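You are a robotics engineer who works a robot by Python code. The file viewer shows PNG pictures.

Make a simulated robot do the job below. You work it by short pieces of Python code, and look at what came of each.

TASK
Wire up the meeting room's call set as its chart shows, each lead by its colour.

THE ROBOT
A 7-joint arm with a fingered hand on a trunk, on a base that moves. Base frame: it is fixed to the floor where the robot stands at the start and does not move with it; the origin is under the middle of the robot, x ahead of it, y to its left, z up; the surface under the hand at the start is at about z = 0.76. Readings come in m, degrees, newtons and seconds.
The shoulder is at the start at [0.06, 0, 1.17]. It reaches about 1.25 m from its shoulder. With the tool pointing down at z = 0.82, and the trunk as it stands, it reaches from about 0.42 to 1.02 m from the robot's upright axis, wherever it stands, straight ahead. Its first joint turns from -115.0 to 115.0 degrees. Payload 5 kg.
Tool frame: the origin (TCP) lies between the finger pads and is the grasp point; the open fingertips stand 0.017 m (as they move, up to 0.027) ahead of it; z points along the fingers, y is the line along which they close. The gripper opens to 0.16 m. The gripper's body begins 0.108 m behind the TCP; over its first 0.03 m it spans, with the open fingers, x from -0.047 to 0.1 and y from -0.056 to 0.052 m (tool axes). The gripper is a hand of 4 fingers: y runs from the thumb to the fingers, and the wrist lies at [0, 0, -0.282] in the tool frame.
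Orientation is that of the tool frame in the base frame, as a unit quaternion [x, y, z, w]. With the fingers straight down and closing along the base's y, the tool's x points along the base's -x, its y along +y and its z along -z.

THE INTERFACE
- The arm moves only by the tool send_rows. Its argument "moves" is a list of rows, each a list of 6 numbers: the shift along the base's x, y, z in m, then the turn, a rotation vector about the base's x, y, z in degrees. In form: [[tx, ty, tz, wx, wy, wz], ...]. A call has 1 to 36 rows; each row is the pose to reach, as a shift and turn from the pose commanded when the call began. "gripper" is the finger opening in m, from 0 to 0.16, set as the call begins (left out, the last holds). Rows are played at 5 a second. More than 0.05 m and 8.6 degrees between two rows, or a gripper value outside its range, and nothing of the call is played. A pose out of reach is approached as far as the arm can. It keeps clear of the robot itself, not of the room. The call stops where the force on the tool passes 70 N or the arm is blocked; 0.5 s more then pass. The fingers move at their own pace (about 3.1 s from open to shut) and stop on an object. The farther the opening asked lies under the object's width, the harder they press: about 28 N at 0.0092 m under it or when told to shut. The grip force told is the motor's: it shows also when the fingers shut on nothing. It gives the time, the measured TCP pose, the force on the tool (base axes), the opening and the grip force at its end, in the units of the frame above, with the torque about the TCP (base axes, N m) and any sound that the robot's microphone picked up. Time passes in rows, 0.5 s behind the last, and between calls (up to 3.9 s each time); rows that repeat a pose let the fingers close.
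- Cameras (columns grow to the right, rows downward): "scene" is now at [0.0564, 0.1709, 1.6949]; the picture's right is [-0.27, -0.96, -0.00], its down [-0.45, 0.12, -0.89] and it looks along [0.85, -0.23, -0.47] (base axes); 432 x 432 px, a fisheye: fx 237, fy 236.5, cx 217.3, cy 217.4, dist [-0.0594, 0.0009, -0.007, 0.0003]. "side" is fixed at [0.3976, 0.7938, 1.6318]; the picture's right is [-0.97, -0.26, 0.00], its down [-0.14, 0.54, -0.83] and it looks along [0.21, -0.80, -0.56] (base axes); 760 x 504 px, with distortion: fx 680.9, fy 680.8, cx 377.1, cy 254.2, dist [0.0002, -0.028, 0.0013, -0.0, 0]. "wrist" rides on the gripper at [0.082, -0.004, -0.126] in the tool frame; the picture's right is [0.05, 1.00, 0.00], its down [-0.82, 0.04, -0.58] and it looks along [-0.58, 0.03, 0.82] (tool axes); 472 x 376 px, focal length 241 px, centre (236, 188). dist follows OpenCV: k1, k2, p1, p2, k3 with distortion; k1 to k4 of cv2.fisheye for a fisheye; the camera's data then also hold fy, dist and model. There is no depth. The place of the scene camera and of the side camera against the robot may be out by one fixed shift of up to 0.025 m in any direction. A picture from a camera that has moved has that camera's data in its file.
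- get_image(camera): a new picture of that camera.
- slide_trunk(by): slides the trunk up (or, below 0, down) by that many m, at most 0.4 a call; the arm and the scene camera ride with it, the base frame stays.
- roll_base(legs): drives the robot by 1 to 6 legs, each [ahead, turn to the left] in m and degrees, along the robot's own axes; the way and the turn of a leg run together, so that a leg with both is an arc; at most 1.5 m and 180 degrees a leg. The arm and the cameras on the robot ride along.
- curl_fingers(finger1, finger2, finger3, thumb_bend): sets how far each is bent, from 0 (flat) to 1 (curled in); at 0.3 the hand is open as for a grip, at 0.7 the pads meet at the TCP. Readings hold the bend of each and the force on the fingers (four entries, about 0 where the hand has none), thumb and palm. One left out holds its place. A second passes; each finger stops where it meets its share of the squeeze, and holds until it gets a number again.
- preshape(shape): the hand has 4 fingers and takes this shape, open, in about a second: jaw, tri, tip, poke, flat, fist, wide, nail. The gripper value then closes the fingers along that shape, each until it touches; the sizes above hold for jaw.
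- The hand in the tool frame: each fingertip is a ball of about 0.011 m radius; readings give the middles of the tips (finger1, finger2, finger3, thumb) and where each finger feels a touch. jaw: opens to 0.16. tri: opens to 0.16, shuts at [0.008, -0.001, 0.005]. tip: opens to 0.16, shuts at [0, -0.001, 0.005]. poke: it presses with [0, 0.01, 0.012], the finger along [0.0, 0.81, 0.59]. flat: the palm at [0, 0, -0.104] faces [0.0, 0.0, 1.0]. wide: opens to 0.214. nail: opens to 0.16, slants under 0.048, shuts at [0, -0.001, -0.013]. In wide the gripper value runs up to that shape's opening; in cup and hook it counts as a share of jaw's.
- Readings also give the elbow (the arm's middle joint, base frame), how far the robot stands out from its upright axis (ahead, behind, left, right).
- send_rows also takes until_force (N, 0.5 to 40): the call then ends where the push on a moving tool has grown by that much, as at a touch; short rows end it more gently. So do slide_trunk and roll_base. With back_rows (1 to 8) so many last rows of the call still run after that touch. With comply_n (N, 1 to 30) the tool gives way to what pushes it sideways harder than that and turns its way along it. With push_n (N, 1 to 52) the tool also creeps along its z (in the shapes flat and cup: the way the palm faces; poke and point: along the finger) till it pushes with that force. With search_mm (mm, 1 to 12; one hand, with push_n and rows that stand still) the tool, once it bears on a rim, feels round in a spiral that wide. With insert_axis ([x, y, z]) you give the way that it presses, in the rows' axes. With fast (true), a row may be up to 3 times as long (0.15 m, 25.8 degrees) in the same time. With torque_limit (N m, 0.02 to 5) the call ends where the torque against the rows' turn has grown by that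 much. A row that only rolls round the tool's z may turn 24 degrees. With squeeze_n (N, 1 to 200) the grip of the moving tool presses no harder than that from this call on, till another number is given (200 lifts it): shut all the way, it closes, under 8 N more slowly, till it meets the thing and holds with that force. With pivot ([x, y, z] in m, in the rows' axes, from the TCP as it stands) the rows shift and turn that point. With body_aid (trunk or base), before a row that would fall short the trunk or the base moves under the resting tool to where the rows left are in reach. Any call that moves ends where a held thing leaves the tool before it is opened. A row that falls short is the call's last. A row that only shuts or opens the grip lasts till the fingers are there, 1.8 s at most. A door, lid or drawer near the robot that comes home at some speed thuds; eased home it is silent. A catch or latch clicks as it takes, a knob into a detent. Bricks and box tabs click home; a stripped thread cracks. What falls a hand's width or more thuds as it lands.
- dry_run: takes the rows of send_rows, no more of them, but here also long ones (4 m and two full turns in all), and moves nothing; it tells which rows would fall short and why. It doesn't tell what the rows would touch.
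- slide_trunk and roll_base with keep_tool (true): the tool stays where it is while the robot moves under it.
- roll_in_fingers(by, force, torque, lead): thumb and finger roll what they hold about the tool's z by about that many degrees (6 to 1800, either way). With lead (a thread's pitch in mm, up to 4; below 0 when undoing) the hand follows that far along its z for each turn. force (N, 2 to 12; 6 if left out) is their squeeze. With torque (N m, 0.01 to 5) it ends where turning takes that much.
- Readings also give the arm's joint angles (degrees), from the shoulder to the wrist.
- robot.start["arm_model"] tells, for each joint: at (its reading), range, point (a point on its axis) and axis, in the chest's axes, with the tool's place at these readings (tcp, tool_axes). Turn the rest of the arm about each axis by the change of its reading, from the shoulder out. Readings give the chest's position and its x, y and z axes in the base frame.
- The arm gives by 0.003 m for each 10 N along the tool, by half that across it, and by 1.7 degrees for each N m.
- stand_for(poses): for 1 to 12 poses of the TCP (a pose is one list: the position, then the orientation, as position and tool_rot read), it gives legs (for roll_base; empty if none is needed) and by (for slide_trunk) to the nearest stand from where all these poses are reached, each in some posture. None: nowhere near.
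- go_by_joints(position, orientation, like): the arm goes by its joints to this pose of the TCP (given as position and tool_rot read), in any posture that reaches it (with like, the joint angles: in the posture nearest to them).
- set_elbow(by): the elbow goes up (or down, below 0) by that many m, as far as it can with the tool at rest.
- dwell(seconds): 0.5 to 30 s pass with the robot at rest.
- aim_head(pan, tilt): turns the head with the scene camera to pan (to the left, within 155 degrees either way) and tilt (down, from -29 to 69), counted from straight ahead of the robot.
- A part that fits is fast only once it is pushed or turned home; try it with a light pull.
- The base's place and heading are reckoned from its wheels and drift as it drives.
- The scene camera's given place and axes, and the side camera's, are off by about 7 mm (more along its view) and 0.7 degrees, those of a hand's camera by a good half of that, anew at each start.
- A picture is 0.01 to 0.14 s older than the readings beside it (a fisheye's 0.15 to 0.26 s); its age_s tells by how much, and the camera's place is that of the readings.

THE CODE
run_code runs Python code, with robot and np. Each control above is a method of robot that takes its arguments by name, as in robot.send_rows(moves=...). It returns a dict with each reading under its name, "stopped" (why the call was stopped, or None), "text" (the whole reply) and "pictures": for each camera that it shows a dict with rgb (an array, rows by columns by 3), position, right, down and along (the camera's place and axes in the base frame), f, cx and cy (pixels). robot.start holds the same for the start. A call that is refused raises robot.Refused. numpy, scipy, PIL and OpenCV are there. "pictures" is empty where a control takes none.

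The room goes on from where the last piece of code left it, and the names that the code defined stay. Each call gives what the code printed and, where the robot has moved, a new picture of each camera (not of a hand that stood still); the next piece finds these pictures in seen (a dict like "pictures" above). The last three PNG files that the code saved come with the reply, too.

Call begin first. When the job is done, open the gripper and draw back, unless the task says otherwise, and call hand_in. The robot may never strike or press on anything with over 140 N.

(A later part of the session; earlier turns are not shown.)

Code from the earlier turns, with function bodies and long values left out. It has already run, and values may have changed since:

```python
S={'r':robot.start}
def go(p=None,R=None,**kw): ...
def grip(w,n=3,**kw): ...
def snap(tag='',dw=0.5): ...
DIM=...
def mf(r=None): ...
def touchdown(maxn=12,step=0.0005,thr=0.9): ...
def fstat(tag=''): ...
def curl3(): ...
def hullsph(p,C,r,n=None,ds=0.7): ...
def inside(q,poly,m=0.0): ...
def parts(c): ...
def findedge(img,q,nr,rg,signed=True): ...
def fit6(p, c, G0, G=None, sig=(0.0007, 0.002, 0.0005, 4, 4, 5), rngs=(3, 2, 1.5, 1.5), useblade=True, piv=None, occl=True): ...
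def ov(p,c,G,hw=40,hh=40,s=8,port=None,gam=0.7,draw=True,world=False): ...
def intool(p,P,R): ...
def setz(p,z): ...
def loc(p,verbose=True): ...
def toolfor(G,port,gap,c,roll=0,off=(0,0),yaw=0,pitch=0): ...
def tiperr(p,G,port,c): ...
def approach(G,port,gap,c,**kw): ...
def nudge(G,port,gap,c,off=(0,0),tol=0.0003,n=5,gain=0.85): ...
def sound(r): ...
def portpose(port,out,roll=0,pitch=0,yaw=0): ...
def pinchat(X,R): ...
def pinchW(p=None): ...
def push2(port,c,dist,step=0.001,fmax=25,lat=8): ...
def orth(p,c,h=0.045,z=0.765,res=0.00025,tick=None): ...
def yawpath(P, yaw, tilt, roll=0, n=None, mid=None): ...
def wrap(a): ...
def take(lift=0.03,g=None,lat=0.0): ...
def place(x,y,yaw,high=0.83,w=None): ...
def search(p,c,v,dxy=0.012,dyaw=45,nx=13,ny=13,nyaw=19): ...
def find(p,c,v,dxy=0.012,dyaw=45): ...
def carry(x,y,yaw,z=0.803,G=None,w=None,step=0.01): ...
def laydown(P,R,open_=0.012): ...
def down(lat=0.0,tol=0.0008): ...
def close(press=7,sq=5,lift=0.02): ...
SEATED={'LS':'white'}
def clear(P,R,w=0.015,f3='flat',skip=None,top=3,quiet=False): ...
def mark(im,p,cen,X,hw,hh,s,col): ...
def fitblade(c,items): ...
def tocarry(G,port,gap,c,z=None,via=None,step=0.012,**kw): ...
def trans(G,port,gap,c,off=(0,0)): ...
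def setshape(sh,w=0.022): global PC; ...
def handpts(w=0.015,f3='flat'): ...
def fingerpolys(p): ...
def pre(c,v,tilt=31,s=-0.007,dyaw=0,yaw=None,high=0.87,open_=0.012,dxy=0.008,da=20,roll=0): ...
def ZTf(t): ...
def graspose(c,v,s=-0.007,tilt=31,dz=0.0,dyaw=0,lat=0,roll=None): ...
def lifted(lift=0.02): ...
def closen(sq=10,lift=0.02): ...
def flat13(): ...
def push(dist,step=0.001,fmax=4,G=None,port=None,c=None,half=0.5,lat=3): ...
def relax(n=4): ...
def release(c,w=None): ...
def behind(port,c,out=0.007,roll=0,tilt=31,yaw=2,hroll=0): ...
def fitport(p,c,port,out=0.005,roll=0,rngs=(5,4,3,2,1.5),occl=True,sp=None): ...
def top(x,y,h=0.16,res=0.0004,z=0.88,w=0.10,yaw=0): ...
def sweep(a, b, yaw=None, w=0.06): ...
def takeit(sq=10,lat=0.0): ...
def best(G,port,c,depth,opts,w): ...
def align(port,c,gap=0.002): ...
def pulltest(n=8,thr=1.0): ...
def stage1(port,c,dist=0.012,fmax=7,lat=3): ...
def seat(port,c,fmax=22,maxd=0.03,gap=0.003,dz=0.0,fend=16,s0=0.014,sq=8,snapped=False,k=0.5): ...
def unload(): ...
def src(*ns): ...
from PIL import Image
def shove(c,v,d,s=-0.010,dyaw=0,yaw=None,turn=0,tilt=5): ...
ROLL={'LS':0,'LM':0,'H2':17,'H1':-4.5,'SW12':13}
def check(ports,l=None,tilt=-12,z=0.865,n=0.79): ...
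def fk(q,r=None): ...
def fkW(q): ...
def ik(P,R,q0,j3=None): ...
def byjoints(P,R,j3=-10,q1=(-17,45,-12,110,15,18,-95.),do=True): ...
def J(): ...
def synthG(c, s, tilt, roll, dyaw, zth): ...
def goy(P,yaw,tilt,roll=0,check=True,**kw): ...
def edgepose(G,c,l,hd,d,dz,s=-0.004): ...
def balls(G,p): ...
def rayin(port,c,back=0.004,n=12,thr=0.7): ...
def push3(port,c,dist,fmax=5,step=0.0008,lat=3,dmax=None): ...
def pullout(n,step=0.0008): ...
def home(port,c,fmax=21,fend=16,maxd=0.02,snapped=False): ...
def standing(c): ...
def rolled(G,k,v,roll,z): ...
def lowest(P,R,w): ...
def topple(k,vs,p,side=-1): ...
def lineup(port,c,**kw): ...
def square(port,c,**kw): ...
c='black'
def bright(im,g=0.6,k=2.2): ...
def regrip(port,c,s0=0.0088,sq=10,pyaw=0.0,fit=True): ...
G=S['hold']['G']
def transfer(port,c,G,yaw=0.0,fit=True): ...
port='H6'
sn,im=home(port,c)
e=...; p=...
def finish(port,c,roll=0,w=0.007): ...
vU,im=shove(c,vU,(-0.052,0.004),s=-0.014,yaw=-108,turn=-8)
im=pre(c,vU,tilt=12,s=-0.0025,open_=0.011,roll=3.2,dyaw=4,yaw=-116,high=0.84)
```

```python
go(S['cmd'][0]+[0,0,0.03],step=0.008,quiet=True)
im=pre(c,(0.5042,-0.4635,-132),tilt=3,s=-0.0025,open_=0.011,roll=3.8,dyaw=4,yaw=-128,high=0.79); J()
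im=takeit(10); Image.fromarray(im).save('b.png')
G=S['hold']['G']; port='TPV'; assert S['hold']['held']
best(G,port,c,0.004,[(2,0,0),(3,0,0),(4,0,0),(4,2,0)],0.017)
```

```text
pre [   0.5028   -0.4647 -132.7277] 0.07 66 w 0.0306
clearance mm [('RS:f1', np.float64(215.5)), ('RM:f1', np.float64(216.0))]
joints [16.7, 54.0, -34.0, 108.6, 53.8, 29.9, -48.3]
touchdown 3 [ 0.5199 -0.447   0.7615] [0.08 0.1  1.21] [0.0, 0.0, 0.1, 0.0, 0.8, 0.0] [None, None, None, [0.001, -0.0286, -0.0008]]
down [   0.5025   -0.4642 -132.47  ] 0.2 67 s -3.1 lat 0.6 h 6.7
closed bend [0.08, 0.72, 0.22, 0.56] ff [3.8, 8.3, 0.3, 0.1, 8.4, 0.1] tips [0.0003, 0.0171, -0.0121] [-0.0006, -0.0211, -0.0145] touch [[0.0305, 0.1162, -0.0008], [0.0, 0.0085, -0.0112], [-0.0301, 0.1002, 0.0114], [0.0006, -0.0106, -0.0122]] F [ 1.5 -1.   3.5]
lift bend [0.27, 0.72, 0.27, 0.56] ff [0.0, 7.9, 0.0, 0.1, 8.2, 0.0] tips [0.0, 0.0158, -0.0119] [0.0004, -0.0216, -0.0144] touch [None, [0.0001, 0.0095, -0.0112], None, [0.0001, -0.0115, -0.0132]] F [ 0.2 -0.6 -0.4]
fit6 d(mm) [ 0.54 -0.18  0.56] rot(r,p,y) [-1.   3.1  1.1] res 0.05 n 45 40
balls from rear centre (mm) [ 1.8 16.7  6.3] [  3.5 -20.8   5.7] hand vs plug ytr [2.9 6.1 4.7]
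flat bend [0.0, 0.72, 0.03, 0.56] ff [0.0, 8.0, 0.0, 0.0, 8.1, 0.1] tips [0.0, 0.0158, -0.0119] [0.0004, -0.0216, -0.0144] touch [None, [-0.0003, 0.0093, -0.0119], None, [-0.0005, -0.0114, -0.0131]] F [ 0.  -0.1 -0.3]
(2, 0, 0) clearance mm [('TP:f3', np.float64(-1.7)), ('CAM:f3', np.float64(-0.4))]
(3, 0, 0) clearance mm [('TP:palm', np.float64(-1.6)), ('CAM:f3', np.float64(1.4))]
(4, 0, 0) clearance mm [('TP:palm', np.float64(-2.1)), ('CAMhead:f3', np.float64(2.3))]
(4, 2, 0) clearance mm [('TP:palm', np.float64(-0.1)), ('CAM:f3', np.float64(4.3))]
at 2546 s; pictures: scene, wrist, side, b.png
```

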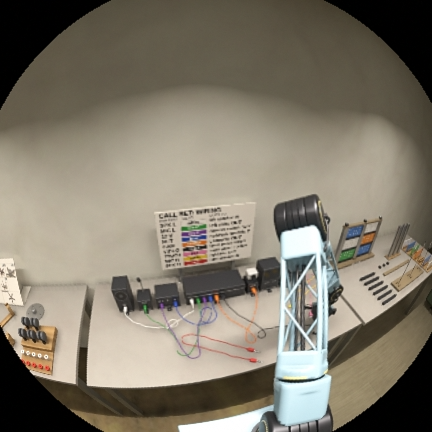

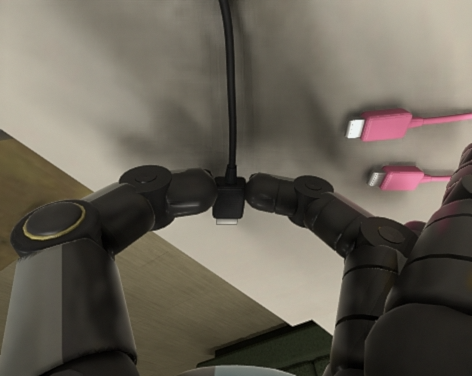

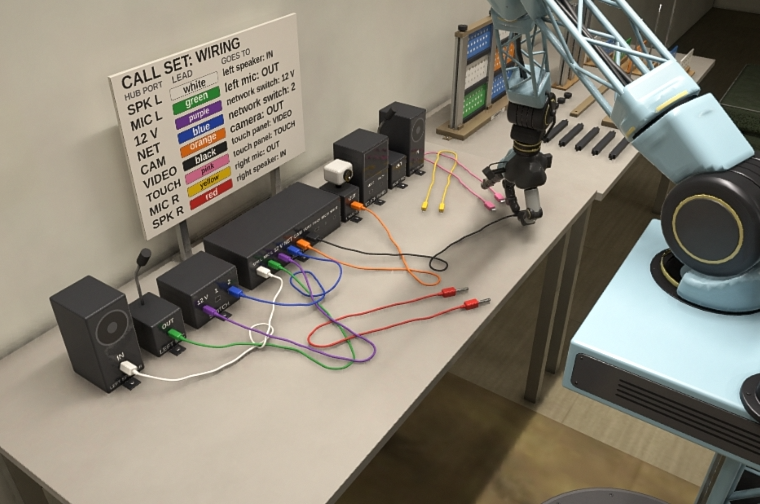

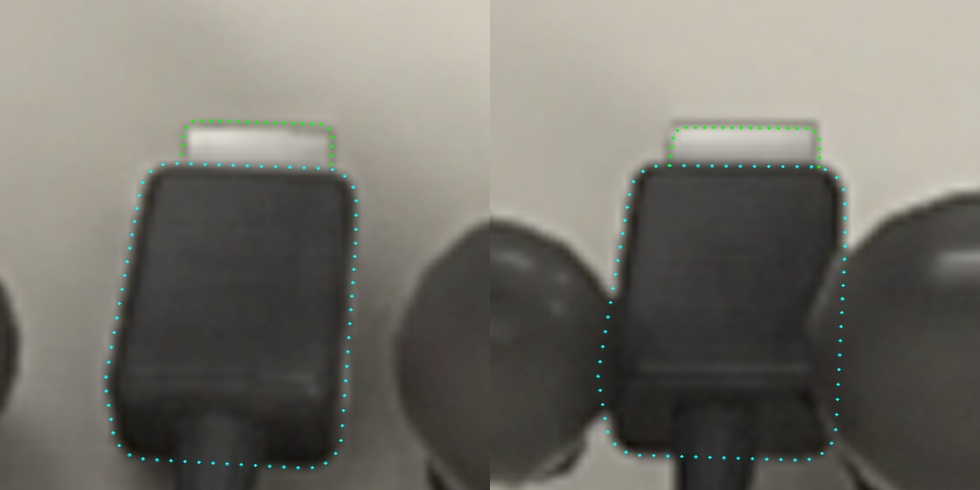

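```python
P,R=carry(0.525,-0.415,-105,z=0.785,G=G,step=0.008); laydown(P,R,0.011); p=snap('top')
vU,e,n=find(p,c,(0.525,-0.415,-108),0.012,30); print(vU,e,n)
im=pre(c,vU,tilt=13,s=-0.0025,open_=0.011,roll=3.2,dyaw=4,yaw=-105,high=0.80); J()
im=takeit(10); Image.fromarray(im).save('b.png')
G=S['hold']['G']; assert S['hold']['held']
best(G,port,c,0.005,[(3,0,0),(4,0,0),(4,-1,0)],0.017)
assert clear(*toolfor(G,port,-0.005,c,yaw=4),0.017,skip=port,top=5)>0.5
for P,y in (((0.54,-0.39,0.84),-100),((0.59,-0.34,0.96),-55),((0.66,-0.31,0.96),0),((0.72,-0.31,0.87),5)):
    r=goy(P,y,3,0,step=0.012,astep=4,quiet=True,hold=2); print(P,mf().round(2),r['finger forces'][1],r['stopped'])
    if r['stopped'] or np.linalg.norm(mf())>2: raise Exception('pull')
Image.fromarray(lineup(port,c,yaw=4,pitch=-0.5,roll=0)).save('a.png')
```

```text
touchdown 1 [ 0.5342 -0.393   0.7601] [-0.05  0.06  1.26] [0.0, 8.8, 0.0, 0.1, 9.6, 0.0] [None, [-0.0001, 0.0092, -0.011], None, [-0.0003, -0.0121, -0.0112]]
[   0.5191   -0.4168 -133.1601] 0.046475002601309004 66
pre [   0.5183   -0.4166 -133.161 ] 0.1 67 w 0.0316
clearance mm [('RM:f1', np.float64(200.5)), ('TP:f1', np.float64(206.4))]
joints [0.9, 58.3, -43.5, 110.7, 51.3, 29.4, -35.0]
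touchdown 1 [ 0.5349 -0.3993  0.7612] [-0.46  0.02  1.68] [0.0, 0.1, 0.0, 0.1, 1.4, 0.0] [None, None, None, [0.0083, -0.025, -0.0032]]
down [   0.5198   -0.4156 -133.0548] 0.1 66 s -2.7 lat -0.6 h 7.5
closed bend [0.13, 0.72, 0.22, 0.56] ff [3.7, 7.9, 0.1, 0.0, 7.9, 0.0] tips [0.0002, 0.0167, -0.0123] [0.0003, -0.0222, -0.0141] touch [[0.0322, 0.1123, 0.0032], [0.0012, 0.0087, -0.0117], None, [0.0, -0.0118, -0.0117]] F [ 1.2 -1.4  3.2]
lift bend [0.27, 0.72, 0.27, 0.56] ff [0.1, 7.8, 0.0, 0.1, 7.8, 0.1] tips [0.0002, 0.0167, -0.0123] [0.0003, -0.0222, -0.0141] touch [None, [0.0014, 0.0084, -0.0129], None, [0.0003, -0.0118, -0.0123]] F [-0.8  0.2 -0.1]
fit6 d(mm) [ 0.56 -1.64  0.07] rot(r,p,y) [1.5 0.7 1.1] res 0.08 n 46 35
balls from rear centre (mm) [ 1.6 17.7  7.2] [  2.9 -21.2   7.9] hand vs plug ytr [ 2.6 13.6  1.5]
flat bend [0.0, 0.72, 0.0, 0.56] ff [0.0, 7.9, 0.1, 0.1, 7.8, 0.0] tips [0.0002, 0.0167, -0.0123] [0.0003, -0.0222, -0.0141] touch [None, [0.0005, 0.0088, -0.0124], None, [0.0002, -0.0124, -0.0117]] F [ 0.  -0.2 -0.2]
(3, 0, 0) clearance mm [('HUB:f3', np.float64(1.6)), ('CAM:f3', np.float64(3.0))]
(4, 0, 0) clearance mm [('HUB:f3', np.float64(3.8)), ('CAM:f3', np.float64(4.8))]
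(4, -1, 0) clearance mm [('HUB:f3', np.float64(3.4)), ('CAM:f3', np.float64(4.3))]
clearance mm [('HUB:f3', np.float64(3.8)), ('CAM:f3', np.float64(4.8)), ('CAMhead:f3', np.float64(6.9)), ('TP:palm', np.float64(11.7)), ('plugCAM:f2', np.float64(19.6))]
(0.54, -0.39, 0.84) [-0.09  0.05 -0.53] 7.9 None
(0.59, -0.34, 0.96) [-0.37  0.22  0.27] 7.9 None
(0.66, -0.31, 0.96) [ 0.14 -0.24 -0.25] 7.8 None
(0.72, -0.31, 0.87) [0.09 0.04 0.08] 7.9 None
carried bend [0.0, 0.72, 0.0, 0.56] ff [0.1, 7.7, 0.0, 0.0, 7.8, 0.1] tips [0.0002, 0.0167, -0.0123] [0.0003, -0.0222, -0.0141] touch [None, [0.0015, 0.0078, -0.0109], None, [-0.0006, -0.0127, -0.0119]] F [ 0.2 -0.2 -0.3]
loc 8 shift [-0.51 -0.24  0.09] res 0.03 ['L_CAM', 'TPV', 'L_TPV', 'TPT', 'L_TPT', 'N4_-1', 'N5_-1', 'N5_1']
fit6 d(mm) [ 0.72 -1.57  0.02] rot(r,p,y) [0.9 1.  1.2] res 0.08 n 47 34
tip-port mm [-68.79  -1.49  -2.08] ypr [ 3.9 -0.7 -0.7]
joints [27.5, 54.4, -1.2, 91.3, 22.5, 25.8, -143.8]
balls from rear centre (mm) [ 1.4 17.7  7.4] [  2.7 -21.3   7.7] hand vs plug ytr [ 2.5 13.9  2.1]
clearance mm [('HUB:f3', np.float64(3.6)), ('CAM:f3', np.float64(4.7)), ('CAMhead:f3', np.float64(6.7))]
tip-port mm [-17.1    0.5    0.56] ypr [ 3.8 -0.7 -0.8]
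tip-port mm [-5.18  0.3  -0.79] ypr [ 3.8 -0.7 -0.8]
loc: too few 1
tip-port mm [-1.62  0.57 -0.51] ypr [ 3.9 -0.7 -0.8]
tip-port mm [-2.01 -0.66  0.66] ypr [ 3.8 -0.7 -0.8]
tip-port mm [-2.65  0.51  0.4 ] ypr [ 3.8 -0.7 -0.8]
at 2595 s; pictures: scene, wrist, side, b.png, a.png
```

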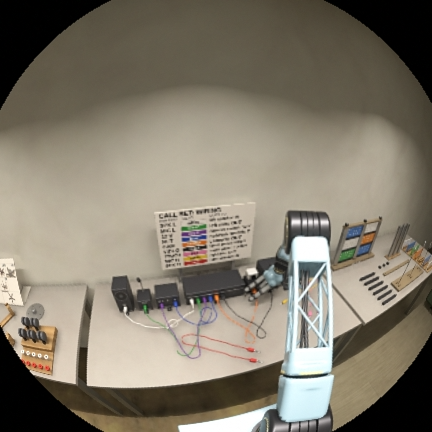

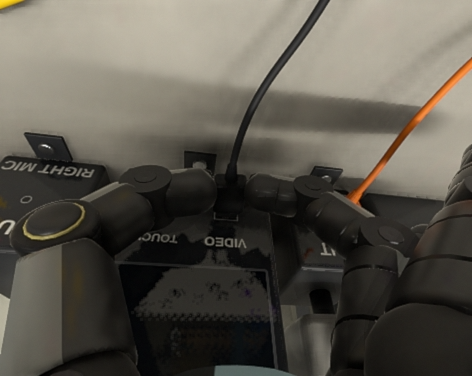

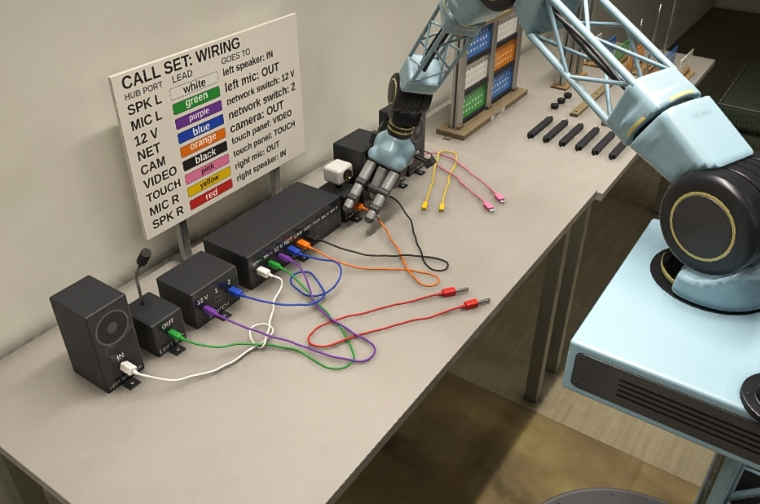

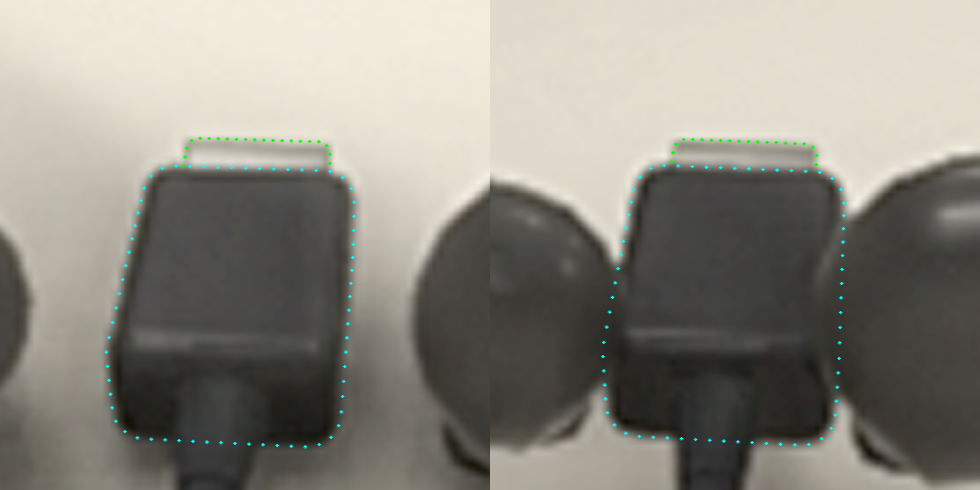

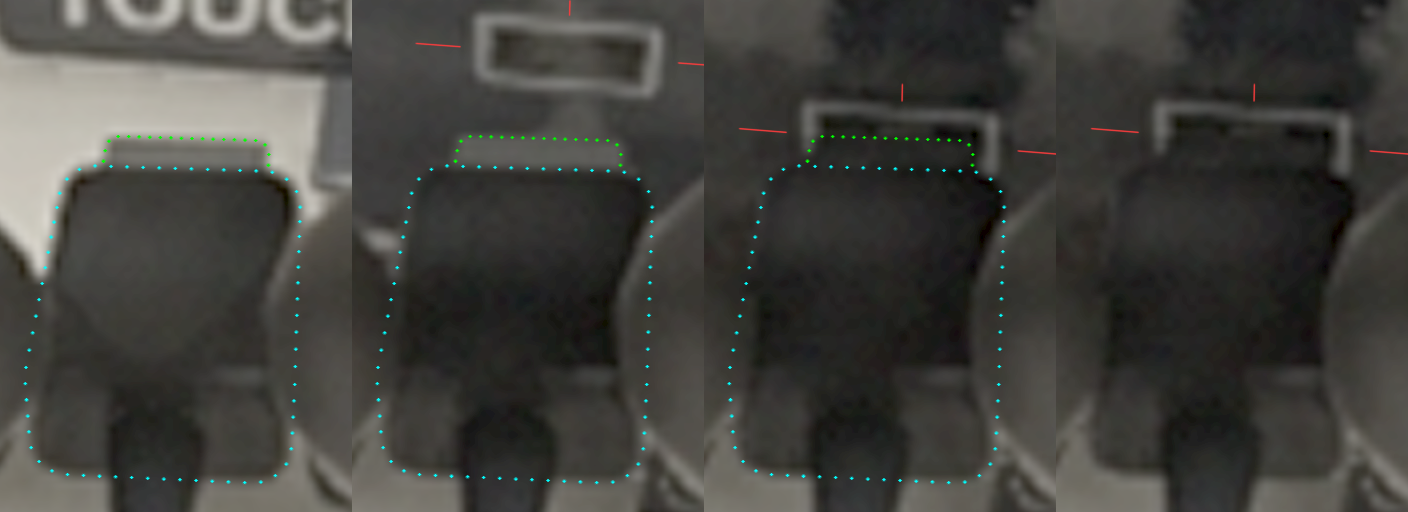

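```python
go(S['cmd'][0]+[0.0005,-0.0003,-0.0002],hold=3,quiet=True)
e,im=push3(port,c,0.011,fmax=7,dmax=6); Image.fromarray(im).save('a.png')
ok=pulltest(n=10,thr=0.8); print(ok)
if ok and e[0]>0.0035:
    release(c,DIM[c][1]+0.007)
    im=behind(port,c,0.0045,roll=0); p=S['beh']['p']; J()
    Image.fromarray(np.hstack([im]+[bright(ov(p,c,portpose(port,0.005,0,0,0),35,40,7,port=port,world=True,gam=1,draw=d),0.9,2.8) for d in (1,0)])).save('b.png')
```

```text
-1.1:[-0.2 0.0 0.2] f2 7.8 th 7.6 | 0.0:[-0.4 -0.2 -0.6] f2 7.4 th 7.5 | 1.0:[-1.1 0.1 -0.1] f2 7.8 th 7.3 | 1.7:[-2.0 -0.4 0.3] f2 7.7 th 7.5 | 1.7:[-2.6 -0.0 -0.0] f2 7.8 th 7.5 | 2.1:[-3.3 0.3 0.3] f2 8.1 th 7.4 | 3.1:[-4.5 0.9 0.8] f2 8.7 th 7.2 | 4.0:[-5.6 0.5 0.6] f2 8.3 th 7.6 | 4.4:[-5.9 0.3 1.1] f2 8.5 th 7.6 | 4.4:[-6.3 0.2 1.0] f2 8.4 th 7.7 | 5.2:[-7.4 0.2 1.1] f2 8.9 th 7.7
loc: too few 1
tip-port mm [ 5.53 -0.44  2.34] ypr [ 3.7 -0.6 -0.7]
 bend [0.0, 0.72, 0.0, 0.56] ff [0.0, 9.0, 0.0, 0.0, 7.8, 0.0] tips [0.0002, 0.0167, -0.0123] [-0.001, -0.0208, -0.0145] touch [None, [0.0018, 0.0085, -0.011], None, [0.001, -0.0112, -0.0123]] F [-7.6 -0.1  1.1]
pull [np.float64(-5.2), np.float64(-3.8), np.float64(-3.1), np.float64(-1.7), np.float64(0.9)]
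True
open bend [0.01, 0.69, 0.01, 0.53] ff [0.0, 0.0, 0.0, 0.0, 0.0, 0.1] tips [0.0002, 0.0238, -0.0106] [-0.0002, -0.0259, -0.014] touch None F [-0.   0.2 -0.2]
loc 8 shift [ 0.26 -0.23 -0.15] res 0.06 ['H9', 'L_H9', 'L_TPV', 'L_RM', 'N4_-1', 'N5_1', 'N6_-1', 'N6_1']
fitport TPV out mm 3.1 roll -1.3 pitch -0.3 yaw -4.0 res 0.18 57
joints [43.0, 53.6, 19.0, 98.1, 29.7, 5.1, -155.8]
at 2628 s; pictures: scene, wrist, side, a.png, b.png
```

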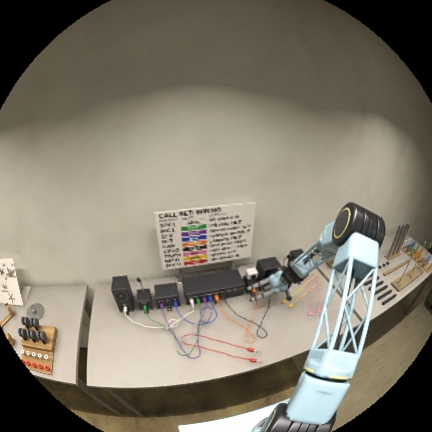

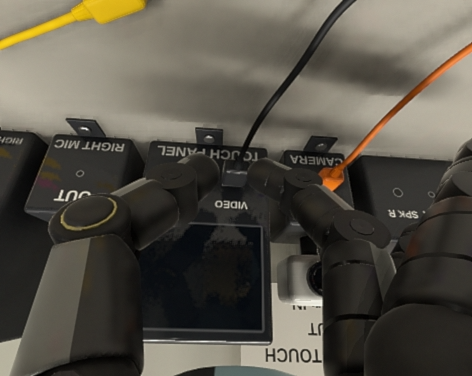

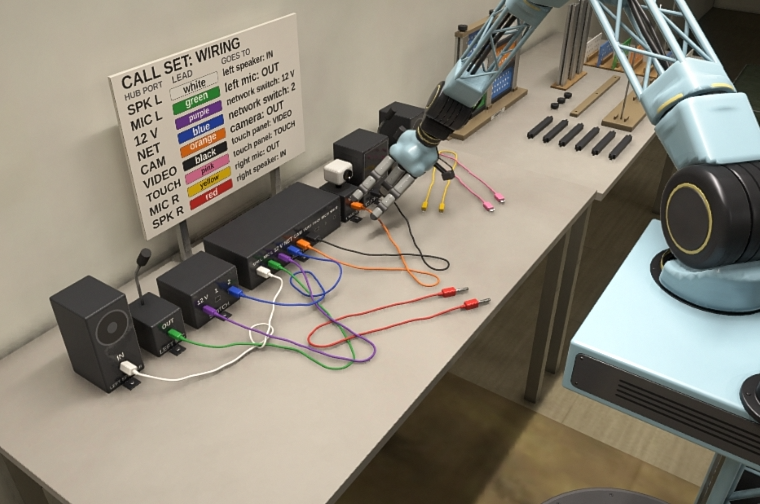

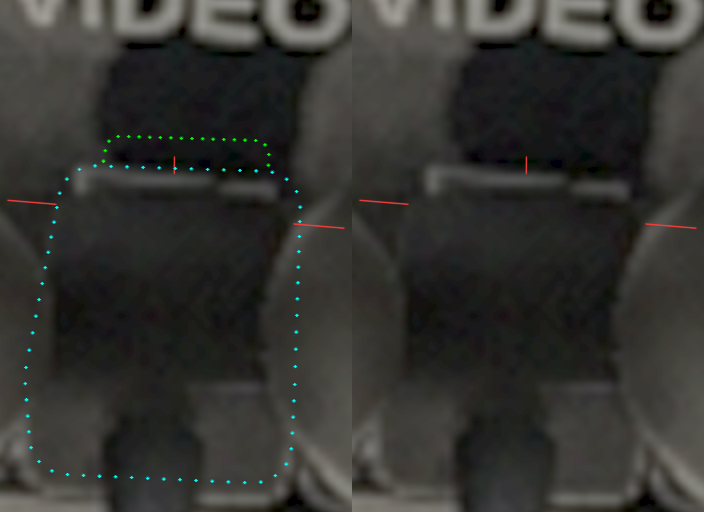

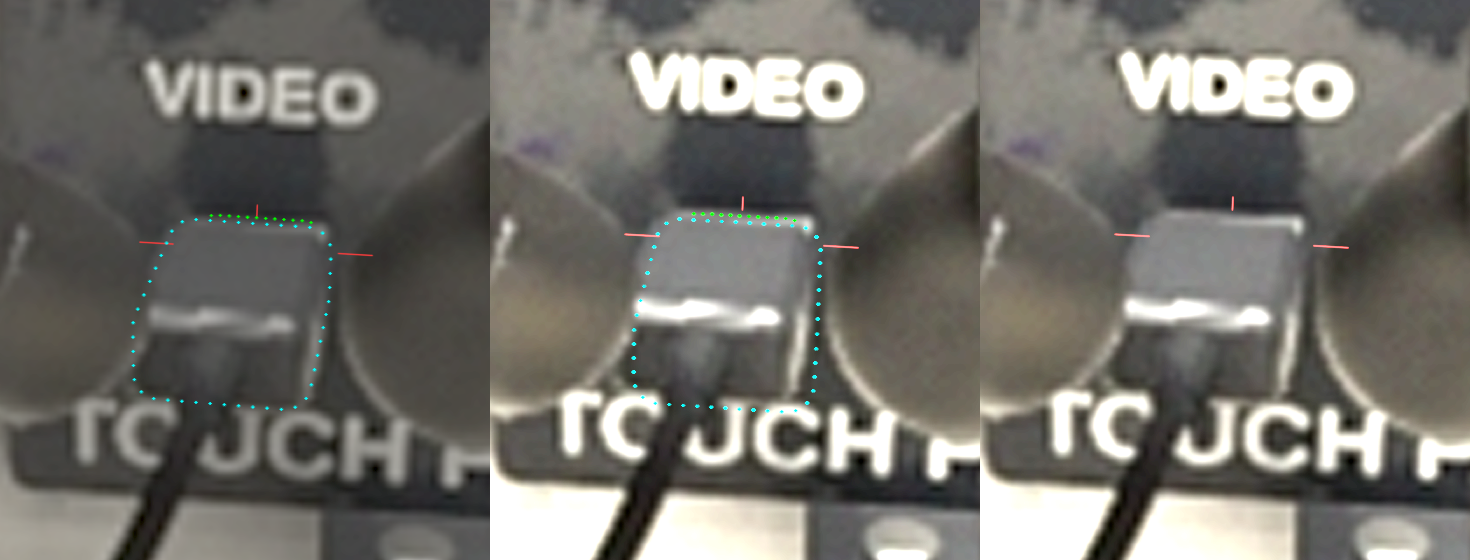

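```python
S['beh']['b']=np.array([0.005,0,0,-5])
im=regrip(port,c,s0=0.0105,fit=False)
im.save('a.png') if hasattr(im,'save') else Image.fromarray(im).save('a.png')
print(J())
```

```text
e [-0.1 -0.2  0.3] [ 0.1  0.1 -0.1]
caged bend [0.03, 0.67, 0.01, 0.68] ff [0.0, 0.0, 0.1, 0.0, 0.1, 0.0] tips [-0.0005, 0.0144, 0.007] [0.0003, -0.0185, 0.0043] touch None F [ 0.1  0.1 -0.1]
on relief bend [0.21, 0.7, 0.21, 0.69] ff [0.1, 5.1, 0.0, 0.1, 5.5, 0.1] tips [0.0004, 0.0113, 0.006] [-0.0013, -0.0136, 0.0041] touch [None, [-0.0021, 0.0027, 0.0067], None, [-0.0036, -0.0065, 0.0064]] F [-1.5 -0.5  0.1]
flat bend [0.03, 0.7, 0.07, 0.69] ff [0.0, 5.0, 0.0, 0.0, 5.5, 0.0] tips [0.0004, 0.0113, 0.006] [-0.0013, -0.0136, 0.0041] touch [None, [-0.0029, 0.0036, 0.0076], None, [-0.0039, -0.0058, 0.0074]] F [-1.6 -0.3 -0.4]
pinch [-44.   -0.1   0.5]
balls from rear centre (mm) [-11.3  11.   -0.4] [-11.5 -13.9   1.3] hand vs plug ytr [ 1.9 30.7 -0.2]
joints [43.0, 56.4, 20.0, 96.1, 19.5, 4.0, -146.3]
None
at 2645 s; pictures: scene, wrist, side, a.png
```

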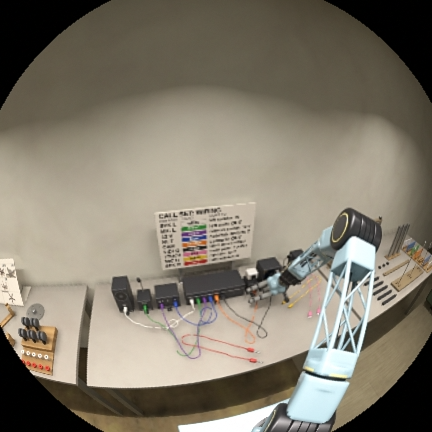

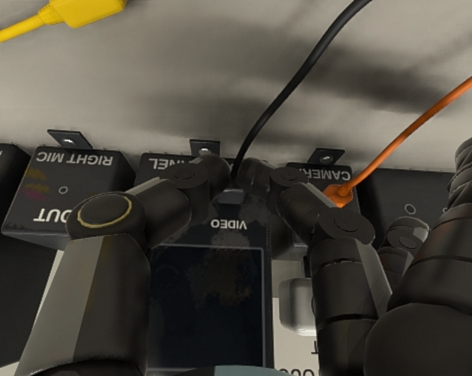

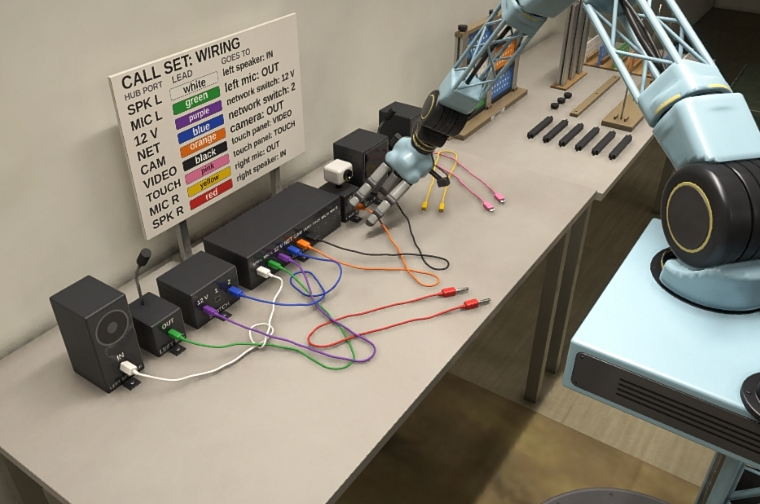

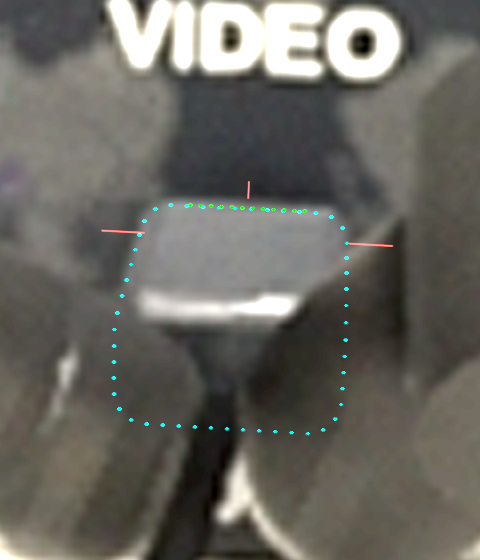

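```python
sn,im=home(port,c)
print(sn); im.save('a.png')
```

```text
-43:[-3.7 -0.7 -0.1] | -43:[-5.7 -0.1 -0.1] | -43:[-8.3 -0.5 0.2] | -42:[-8.9 -0.4 -0.1] | -42:[-9.5 -0.5 0.0] | -42:[-11.2 -0.5 -0.1] | -40:[-9.1 -1.0 -0.2] | -39:[-9.2 -0.6 -0.2]['heard: snap'] | -39:[-8.8 -0.4 0.0] | -37:[-10.0 0.2 -0.4] | -37:[-11.7 0.1 0.0] | -37:[-13.7 1.0 -0.5] | -37:[-16.4 0.7 -0.3]
end bend [0.03, 0.7, 0.08, 0.69] ff [0.0, 10.2, 0.0, 0.0, 10.2, 0.0] tips [0.0004, 0.0113, 0.006] [-0.0013, -0.0136, 0.0041] touch [None, [-0.0044, 0.0068, 0.0075], None, [-0.0063, -0.0083, 0.0072]] F [-16.4   0.7  -0.3]
pinch [-37.3  -0.   -1.3]
True
Traceback (most recent call last):
  File "code177", line 2, in <module>
    print(sn); im.save('a.png')
               ^^^^^^^
AttributeError: 'numpy.ndarray' object has no attribute 'save'. Did you mean: 'ravel'?
at 2660 s; pictures: scene, wrist, side
```

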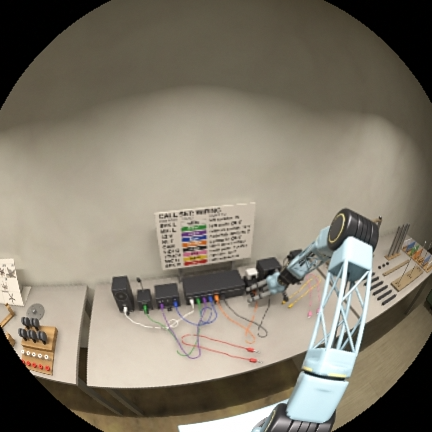

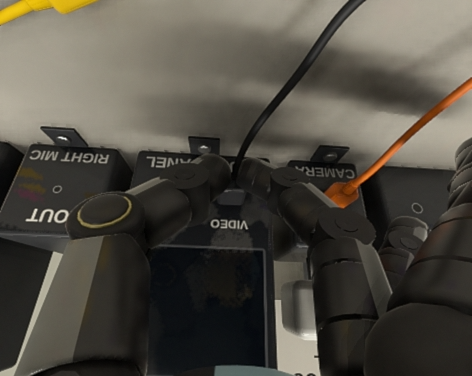

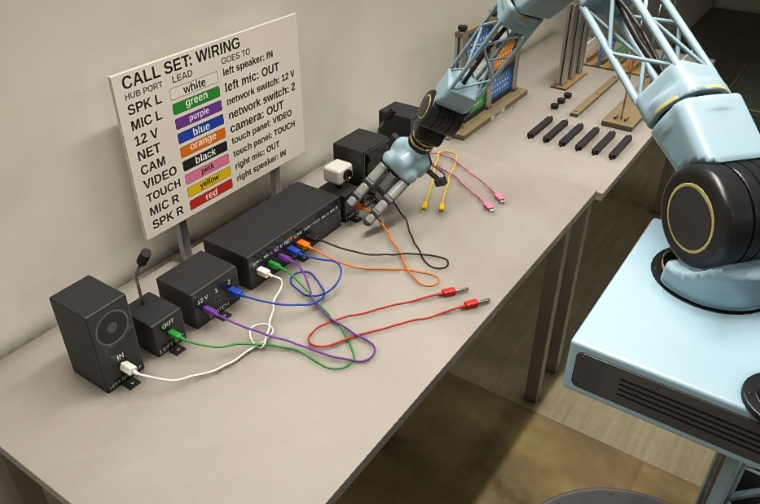

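```python
def sv(im,name='a.png'):
    (im if hasattr(im,'save') else Image.fromarray(im)).save(name)
im=finish(port,c,0); ROLL['TPV']=0
sv(bright(im,0.9,2.0))
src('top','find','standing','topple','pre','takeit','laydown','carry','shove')
```

```text
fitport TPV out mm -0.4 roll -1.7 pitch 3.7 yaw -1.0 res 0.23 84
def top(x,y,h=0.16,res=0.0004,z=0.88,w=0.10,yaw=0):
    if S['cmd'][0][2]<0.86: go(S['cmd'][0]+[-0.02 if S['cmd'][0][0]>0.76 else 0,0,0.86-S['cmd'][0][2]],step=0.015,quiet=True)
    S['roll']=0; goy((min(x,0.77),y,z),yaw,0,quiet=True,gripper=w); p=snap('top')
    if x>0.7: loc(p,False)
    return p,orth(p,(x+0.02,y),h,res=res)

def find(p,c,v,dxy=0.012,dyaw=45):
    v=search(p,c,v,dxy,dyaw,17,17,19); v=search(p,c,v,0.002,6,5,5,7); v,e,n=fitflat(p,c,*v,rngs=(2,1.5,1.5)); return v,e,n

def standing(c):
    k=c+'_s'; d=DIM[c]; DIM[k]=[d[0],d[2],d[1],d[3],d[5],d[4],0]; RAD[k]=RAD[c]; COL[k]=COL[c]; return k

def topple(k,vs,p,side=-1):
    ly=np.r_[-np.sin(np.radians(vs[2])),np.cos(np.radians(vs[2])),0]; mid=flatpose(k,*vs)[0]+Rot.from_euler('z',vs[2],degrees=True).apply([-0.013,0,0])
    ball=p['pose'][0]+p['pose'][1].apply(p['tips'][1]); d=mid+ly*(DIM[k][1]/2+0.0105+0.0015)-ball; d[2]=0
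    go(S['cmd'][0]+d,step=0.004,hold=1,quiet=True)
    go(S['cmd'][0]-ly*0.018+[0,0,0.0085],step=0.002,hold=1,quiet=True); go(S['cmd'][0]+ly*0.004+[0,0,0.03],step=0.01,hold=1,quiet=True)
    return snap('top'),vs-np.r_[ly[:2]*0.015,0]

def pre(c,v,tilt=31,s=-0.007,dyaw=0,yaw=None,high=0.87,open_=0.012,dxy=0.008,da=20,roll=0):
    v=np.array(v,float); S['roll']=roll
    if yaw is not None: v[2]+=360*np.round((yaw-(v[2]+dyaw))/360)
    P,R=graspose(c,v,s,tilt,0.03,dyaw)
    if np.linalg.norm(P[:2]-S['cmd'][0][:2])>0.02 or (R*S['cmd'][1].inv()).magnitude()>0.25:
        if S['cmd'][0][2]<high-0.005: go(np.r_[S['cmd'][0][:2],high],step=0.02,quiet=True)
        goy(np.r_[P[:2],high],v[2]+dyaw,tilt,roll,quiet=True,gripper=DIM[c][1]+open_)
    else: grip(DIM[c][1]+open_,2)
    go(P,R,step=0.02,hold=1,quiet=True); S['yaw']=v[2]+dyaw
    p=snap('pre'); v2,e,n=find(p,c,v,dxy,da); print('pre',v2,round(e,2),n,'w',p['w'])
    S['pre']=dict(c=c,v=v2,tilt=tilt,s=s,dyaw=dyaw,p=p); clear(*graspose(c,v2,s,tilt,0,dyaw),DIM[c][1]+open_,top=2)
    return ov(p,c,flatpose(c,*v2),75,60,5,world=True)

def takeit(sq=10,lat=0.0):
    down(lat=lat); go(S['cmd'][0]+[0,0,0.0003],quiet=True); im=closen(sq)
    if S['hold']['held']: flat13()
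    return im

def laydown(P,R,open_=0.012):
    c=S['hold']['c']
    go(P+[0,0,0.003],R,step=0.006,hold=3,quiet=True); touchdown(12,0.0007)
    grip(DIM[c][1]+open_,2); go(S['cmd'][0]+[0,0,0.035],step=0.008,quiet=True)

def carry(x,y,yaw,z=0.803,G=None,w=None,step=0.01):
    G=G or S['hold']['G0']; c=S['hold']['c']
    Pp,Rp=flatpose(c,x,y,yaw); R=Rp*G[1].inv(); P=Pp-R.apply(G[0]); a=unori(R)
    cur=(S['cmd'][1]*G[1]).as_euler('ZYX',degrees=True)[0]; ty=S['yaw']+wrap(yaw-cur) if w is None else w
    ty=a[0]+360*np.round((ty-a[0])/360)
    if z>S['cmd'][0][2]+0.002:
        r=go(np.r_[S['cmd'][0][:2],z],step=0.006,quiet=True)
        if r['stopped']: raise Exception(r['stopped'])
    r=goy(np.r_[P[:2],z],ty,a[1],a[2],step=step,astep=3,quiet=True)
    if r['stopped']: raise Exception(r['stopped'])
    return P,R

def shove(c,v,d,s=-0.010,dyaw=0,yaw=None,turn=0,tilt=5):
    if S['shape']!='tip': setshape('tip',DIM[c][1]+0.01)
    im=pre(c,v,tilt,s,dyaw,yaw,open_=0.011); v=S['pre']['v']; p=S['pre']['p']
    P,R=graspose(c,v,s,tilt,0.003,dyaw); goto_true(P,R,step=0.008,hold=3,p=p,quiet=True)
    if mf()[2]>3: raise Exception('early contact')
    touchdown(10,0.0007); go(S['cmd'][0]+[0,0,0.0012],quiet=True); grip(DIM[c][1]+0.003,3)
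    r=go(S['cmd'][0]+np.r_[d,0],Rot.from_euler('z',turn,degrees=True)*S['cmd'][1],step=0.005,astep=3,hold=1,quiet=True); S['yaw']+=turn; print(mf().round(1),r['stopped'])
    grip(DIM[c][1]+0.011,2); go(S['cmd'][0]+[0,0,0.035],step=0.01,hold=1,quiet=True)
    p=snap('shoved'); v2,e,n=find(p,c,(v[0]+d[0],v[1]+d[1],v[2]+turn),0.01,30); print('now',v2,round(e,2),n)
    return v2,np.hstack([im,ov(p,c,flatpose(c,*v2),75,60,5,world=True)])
at 2666 s; pictures: scene, wrist, side, a.png
```

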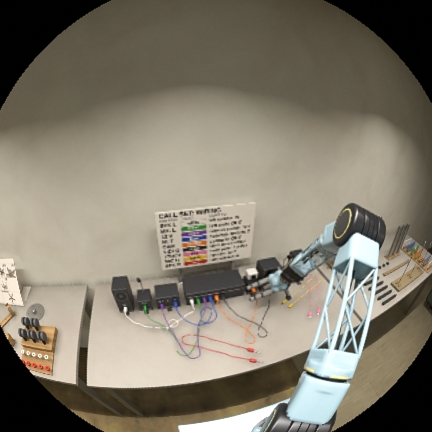

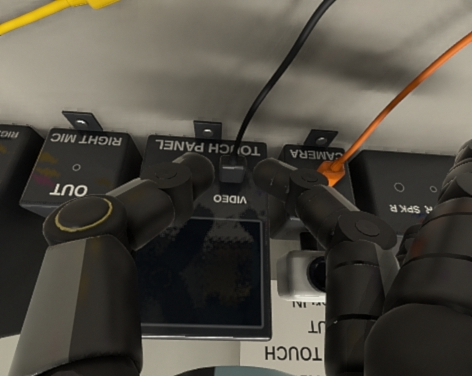

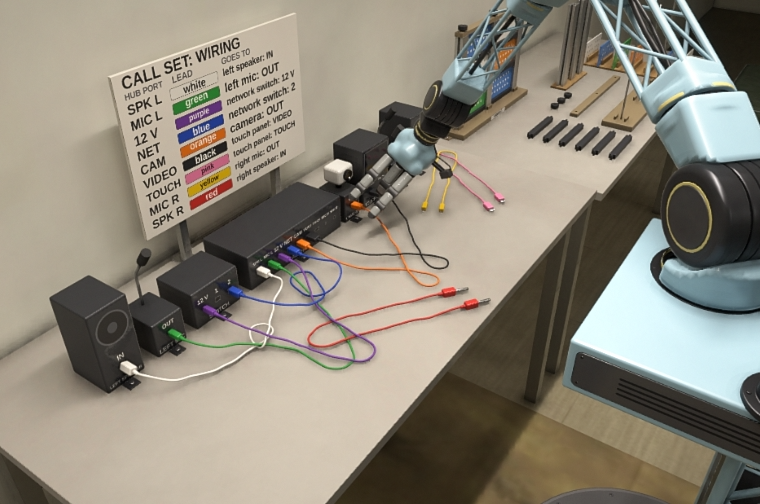

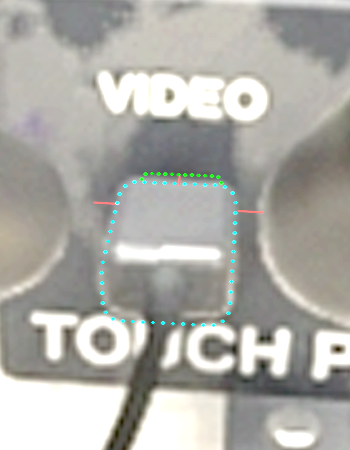

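```python
go(S['cmd'][0]+[-0.05,0,0.05],step=0.015,quiet=True)
p,im=top(0.64,-0.48,h=0.28,res=0.0007,z=0.98,w=0.14); sv(im,'a.png'); print(J())
print(DIM['pink'],DIM['yellow'],DIM['red'],DIM['black'],DIM['orange'])
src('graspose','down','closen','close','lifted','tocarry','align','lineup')
```

```text
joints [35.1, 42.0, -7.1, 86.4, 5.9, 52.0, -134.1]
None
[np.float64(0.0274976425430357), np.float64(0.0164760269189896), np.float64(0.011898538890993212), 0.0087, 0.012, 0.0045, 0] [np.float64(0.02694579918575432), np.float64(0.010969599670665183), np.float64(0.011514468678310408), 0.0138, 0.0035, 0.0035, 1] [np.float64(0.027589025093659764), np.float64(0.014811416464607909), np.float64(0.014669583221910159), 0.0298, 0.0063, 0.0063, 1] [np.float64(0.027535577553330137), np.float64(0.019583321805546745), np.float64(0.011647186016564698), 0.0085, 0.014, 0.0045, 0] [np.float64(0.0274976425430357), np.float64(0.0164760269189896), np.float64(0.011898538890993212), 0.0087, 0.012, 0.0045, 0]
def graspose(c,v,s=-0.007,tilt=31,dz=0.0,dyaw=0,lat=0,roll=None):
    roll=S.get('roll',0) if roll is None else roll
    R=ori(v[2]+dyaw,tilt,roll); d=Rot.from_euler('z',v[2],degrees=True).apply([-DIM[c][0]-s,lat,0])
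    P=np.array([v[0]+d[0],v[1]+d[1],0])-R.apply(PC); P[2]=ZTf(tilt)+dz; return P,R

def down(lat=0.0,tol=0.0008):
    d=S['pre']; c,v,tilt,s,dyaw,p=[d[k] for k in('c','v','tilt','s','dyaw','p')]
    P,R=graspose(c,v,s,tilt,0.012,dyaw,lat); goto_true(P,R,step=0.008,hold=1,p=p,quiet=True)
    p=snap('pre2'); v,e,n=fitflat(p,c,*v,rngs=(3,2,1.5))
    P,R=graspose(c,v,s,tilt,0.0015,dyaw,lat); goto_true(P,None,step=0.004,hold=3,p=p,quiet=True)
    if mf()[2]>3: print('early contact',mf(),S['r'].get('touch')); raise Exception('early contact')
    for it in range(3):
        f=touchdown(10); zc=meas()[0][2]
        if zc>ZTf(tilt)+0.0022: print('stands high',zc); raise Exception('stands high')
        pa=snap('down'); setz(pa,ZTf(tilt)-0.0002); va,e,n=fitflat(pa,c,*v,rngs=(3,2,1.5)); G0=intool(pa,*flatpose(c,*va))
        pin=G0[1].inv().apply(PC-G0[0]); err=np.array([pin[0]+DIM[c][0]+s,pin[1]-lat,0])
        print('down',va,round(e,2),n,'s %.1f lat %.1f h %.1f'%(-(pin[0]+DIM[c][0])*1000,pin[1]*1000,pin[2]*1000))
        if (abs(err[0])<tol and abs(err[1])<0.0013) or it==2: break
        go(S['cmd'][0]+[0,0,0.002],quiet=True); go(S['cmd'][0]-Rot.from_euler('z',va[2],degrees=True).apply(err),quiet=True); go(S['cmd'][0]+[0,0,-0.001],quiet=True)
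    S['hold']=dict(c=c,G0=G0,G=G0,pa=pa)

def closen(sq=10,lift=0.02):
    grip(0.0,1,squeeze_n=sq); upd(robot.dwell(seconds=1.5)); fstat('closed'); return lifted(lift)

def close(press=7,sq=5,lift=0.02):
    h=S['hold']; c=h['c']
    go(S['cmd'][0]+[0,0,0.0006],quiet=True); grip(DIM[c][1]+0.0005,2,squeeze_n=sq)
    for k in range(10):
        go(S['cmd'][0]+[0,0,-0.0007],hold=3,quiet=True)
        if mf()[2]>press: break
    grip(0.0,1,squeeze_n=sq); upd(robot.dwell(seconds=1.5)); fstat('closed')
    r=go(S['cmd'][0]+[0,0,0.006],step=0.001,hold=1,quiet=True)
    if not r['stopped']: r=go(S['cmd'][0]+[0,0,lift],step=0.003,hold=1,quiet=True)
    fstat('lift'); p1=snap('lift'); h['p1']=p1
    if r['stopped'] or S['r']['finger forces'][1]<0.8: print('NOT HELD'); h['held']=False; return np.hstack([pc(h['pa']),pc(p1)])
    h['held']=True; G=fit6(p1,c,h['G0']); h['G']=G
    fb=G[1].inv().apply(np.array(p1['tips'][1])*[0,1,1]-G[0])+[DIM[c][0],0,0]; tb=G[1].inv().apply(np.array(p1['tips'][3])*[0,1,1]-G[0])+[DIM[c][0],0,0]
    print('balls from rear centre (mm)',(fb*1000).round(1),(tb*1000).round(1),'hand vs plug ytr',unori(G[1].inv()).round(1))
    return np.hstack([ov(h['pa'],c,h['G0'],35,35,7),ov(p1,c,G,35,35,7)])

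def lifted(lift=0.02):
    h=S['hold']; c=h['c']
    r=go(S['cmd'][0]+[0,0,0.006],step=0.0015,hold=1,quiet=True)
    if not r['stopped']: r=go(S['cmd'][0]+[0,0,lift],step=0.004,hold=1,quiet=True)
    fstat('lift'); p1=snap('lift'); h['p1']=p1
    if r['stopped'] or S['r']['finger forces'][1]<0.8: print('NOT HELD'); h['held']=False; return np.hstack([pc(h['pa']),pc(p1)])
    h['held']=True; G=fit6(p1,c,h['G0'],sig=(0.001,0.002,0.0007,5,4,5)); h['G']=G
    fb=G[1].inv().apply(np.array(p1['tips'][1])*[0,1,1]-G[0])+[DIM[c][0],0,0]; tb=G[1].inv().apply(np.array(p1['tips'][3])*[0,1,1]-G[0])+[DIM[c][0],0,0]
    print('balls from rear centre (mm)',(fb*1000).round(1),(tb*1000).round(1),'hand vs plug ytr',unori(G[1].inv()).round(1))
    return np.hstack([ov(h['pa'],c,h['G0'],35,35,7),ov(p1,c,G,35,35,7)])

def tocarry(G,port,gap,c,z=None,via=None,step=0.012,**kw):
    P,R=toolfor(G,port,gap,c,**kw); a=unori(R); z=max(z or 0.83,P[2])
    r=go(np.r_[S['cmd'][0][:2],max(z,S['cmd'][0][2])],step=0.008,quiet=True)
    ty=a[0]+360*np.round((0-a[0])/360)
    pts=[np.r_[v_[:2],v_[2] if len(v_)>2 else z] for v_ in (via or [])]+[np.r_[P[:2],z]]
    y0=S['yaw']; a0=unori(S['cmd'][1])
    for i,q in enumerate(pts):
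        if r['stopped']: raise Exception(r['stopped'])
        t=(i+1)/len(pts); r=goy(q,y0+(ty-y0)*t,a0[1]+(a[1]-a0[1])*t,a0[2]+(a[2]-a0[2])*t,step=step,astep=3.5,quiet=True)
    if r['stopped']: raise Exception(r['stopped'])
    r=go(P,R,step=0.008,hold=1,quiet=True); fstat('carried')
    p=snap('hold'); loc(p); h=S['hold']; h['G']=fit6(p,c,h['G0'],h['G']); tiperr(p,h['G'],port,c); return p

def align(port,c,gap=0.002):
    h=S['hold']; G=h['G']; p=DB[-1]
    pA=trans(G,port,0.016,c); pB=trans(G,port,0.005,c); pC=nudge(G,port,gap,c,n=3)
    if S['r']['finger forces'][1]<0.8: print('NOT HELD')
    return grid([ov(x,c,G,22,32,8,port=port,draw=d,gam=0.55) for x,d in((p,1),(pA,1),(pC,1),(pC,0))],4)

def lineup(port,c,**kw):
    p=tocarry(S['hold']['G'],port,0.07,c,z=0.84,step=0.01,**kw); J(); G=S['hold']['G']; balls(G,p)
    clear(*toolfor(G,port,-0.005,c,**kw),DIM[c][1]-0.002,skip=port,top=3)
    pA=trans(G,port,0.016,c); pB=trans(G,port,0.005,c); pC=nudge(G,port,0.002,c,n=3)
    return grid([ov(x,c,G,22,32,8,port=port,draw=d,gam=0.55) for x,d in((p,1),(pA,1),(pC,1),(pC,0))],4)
at 2669 s; pictures: scene, wrist, side, a.png
```

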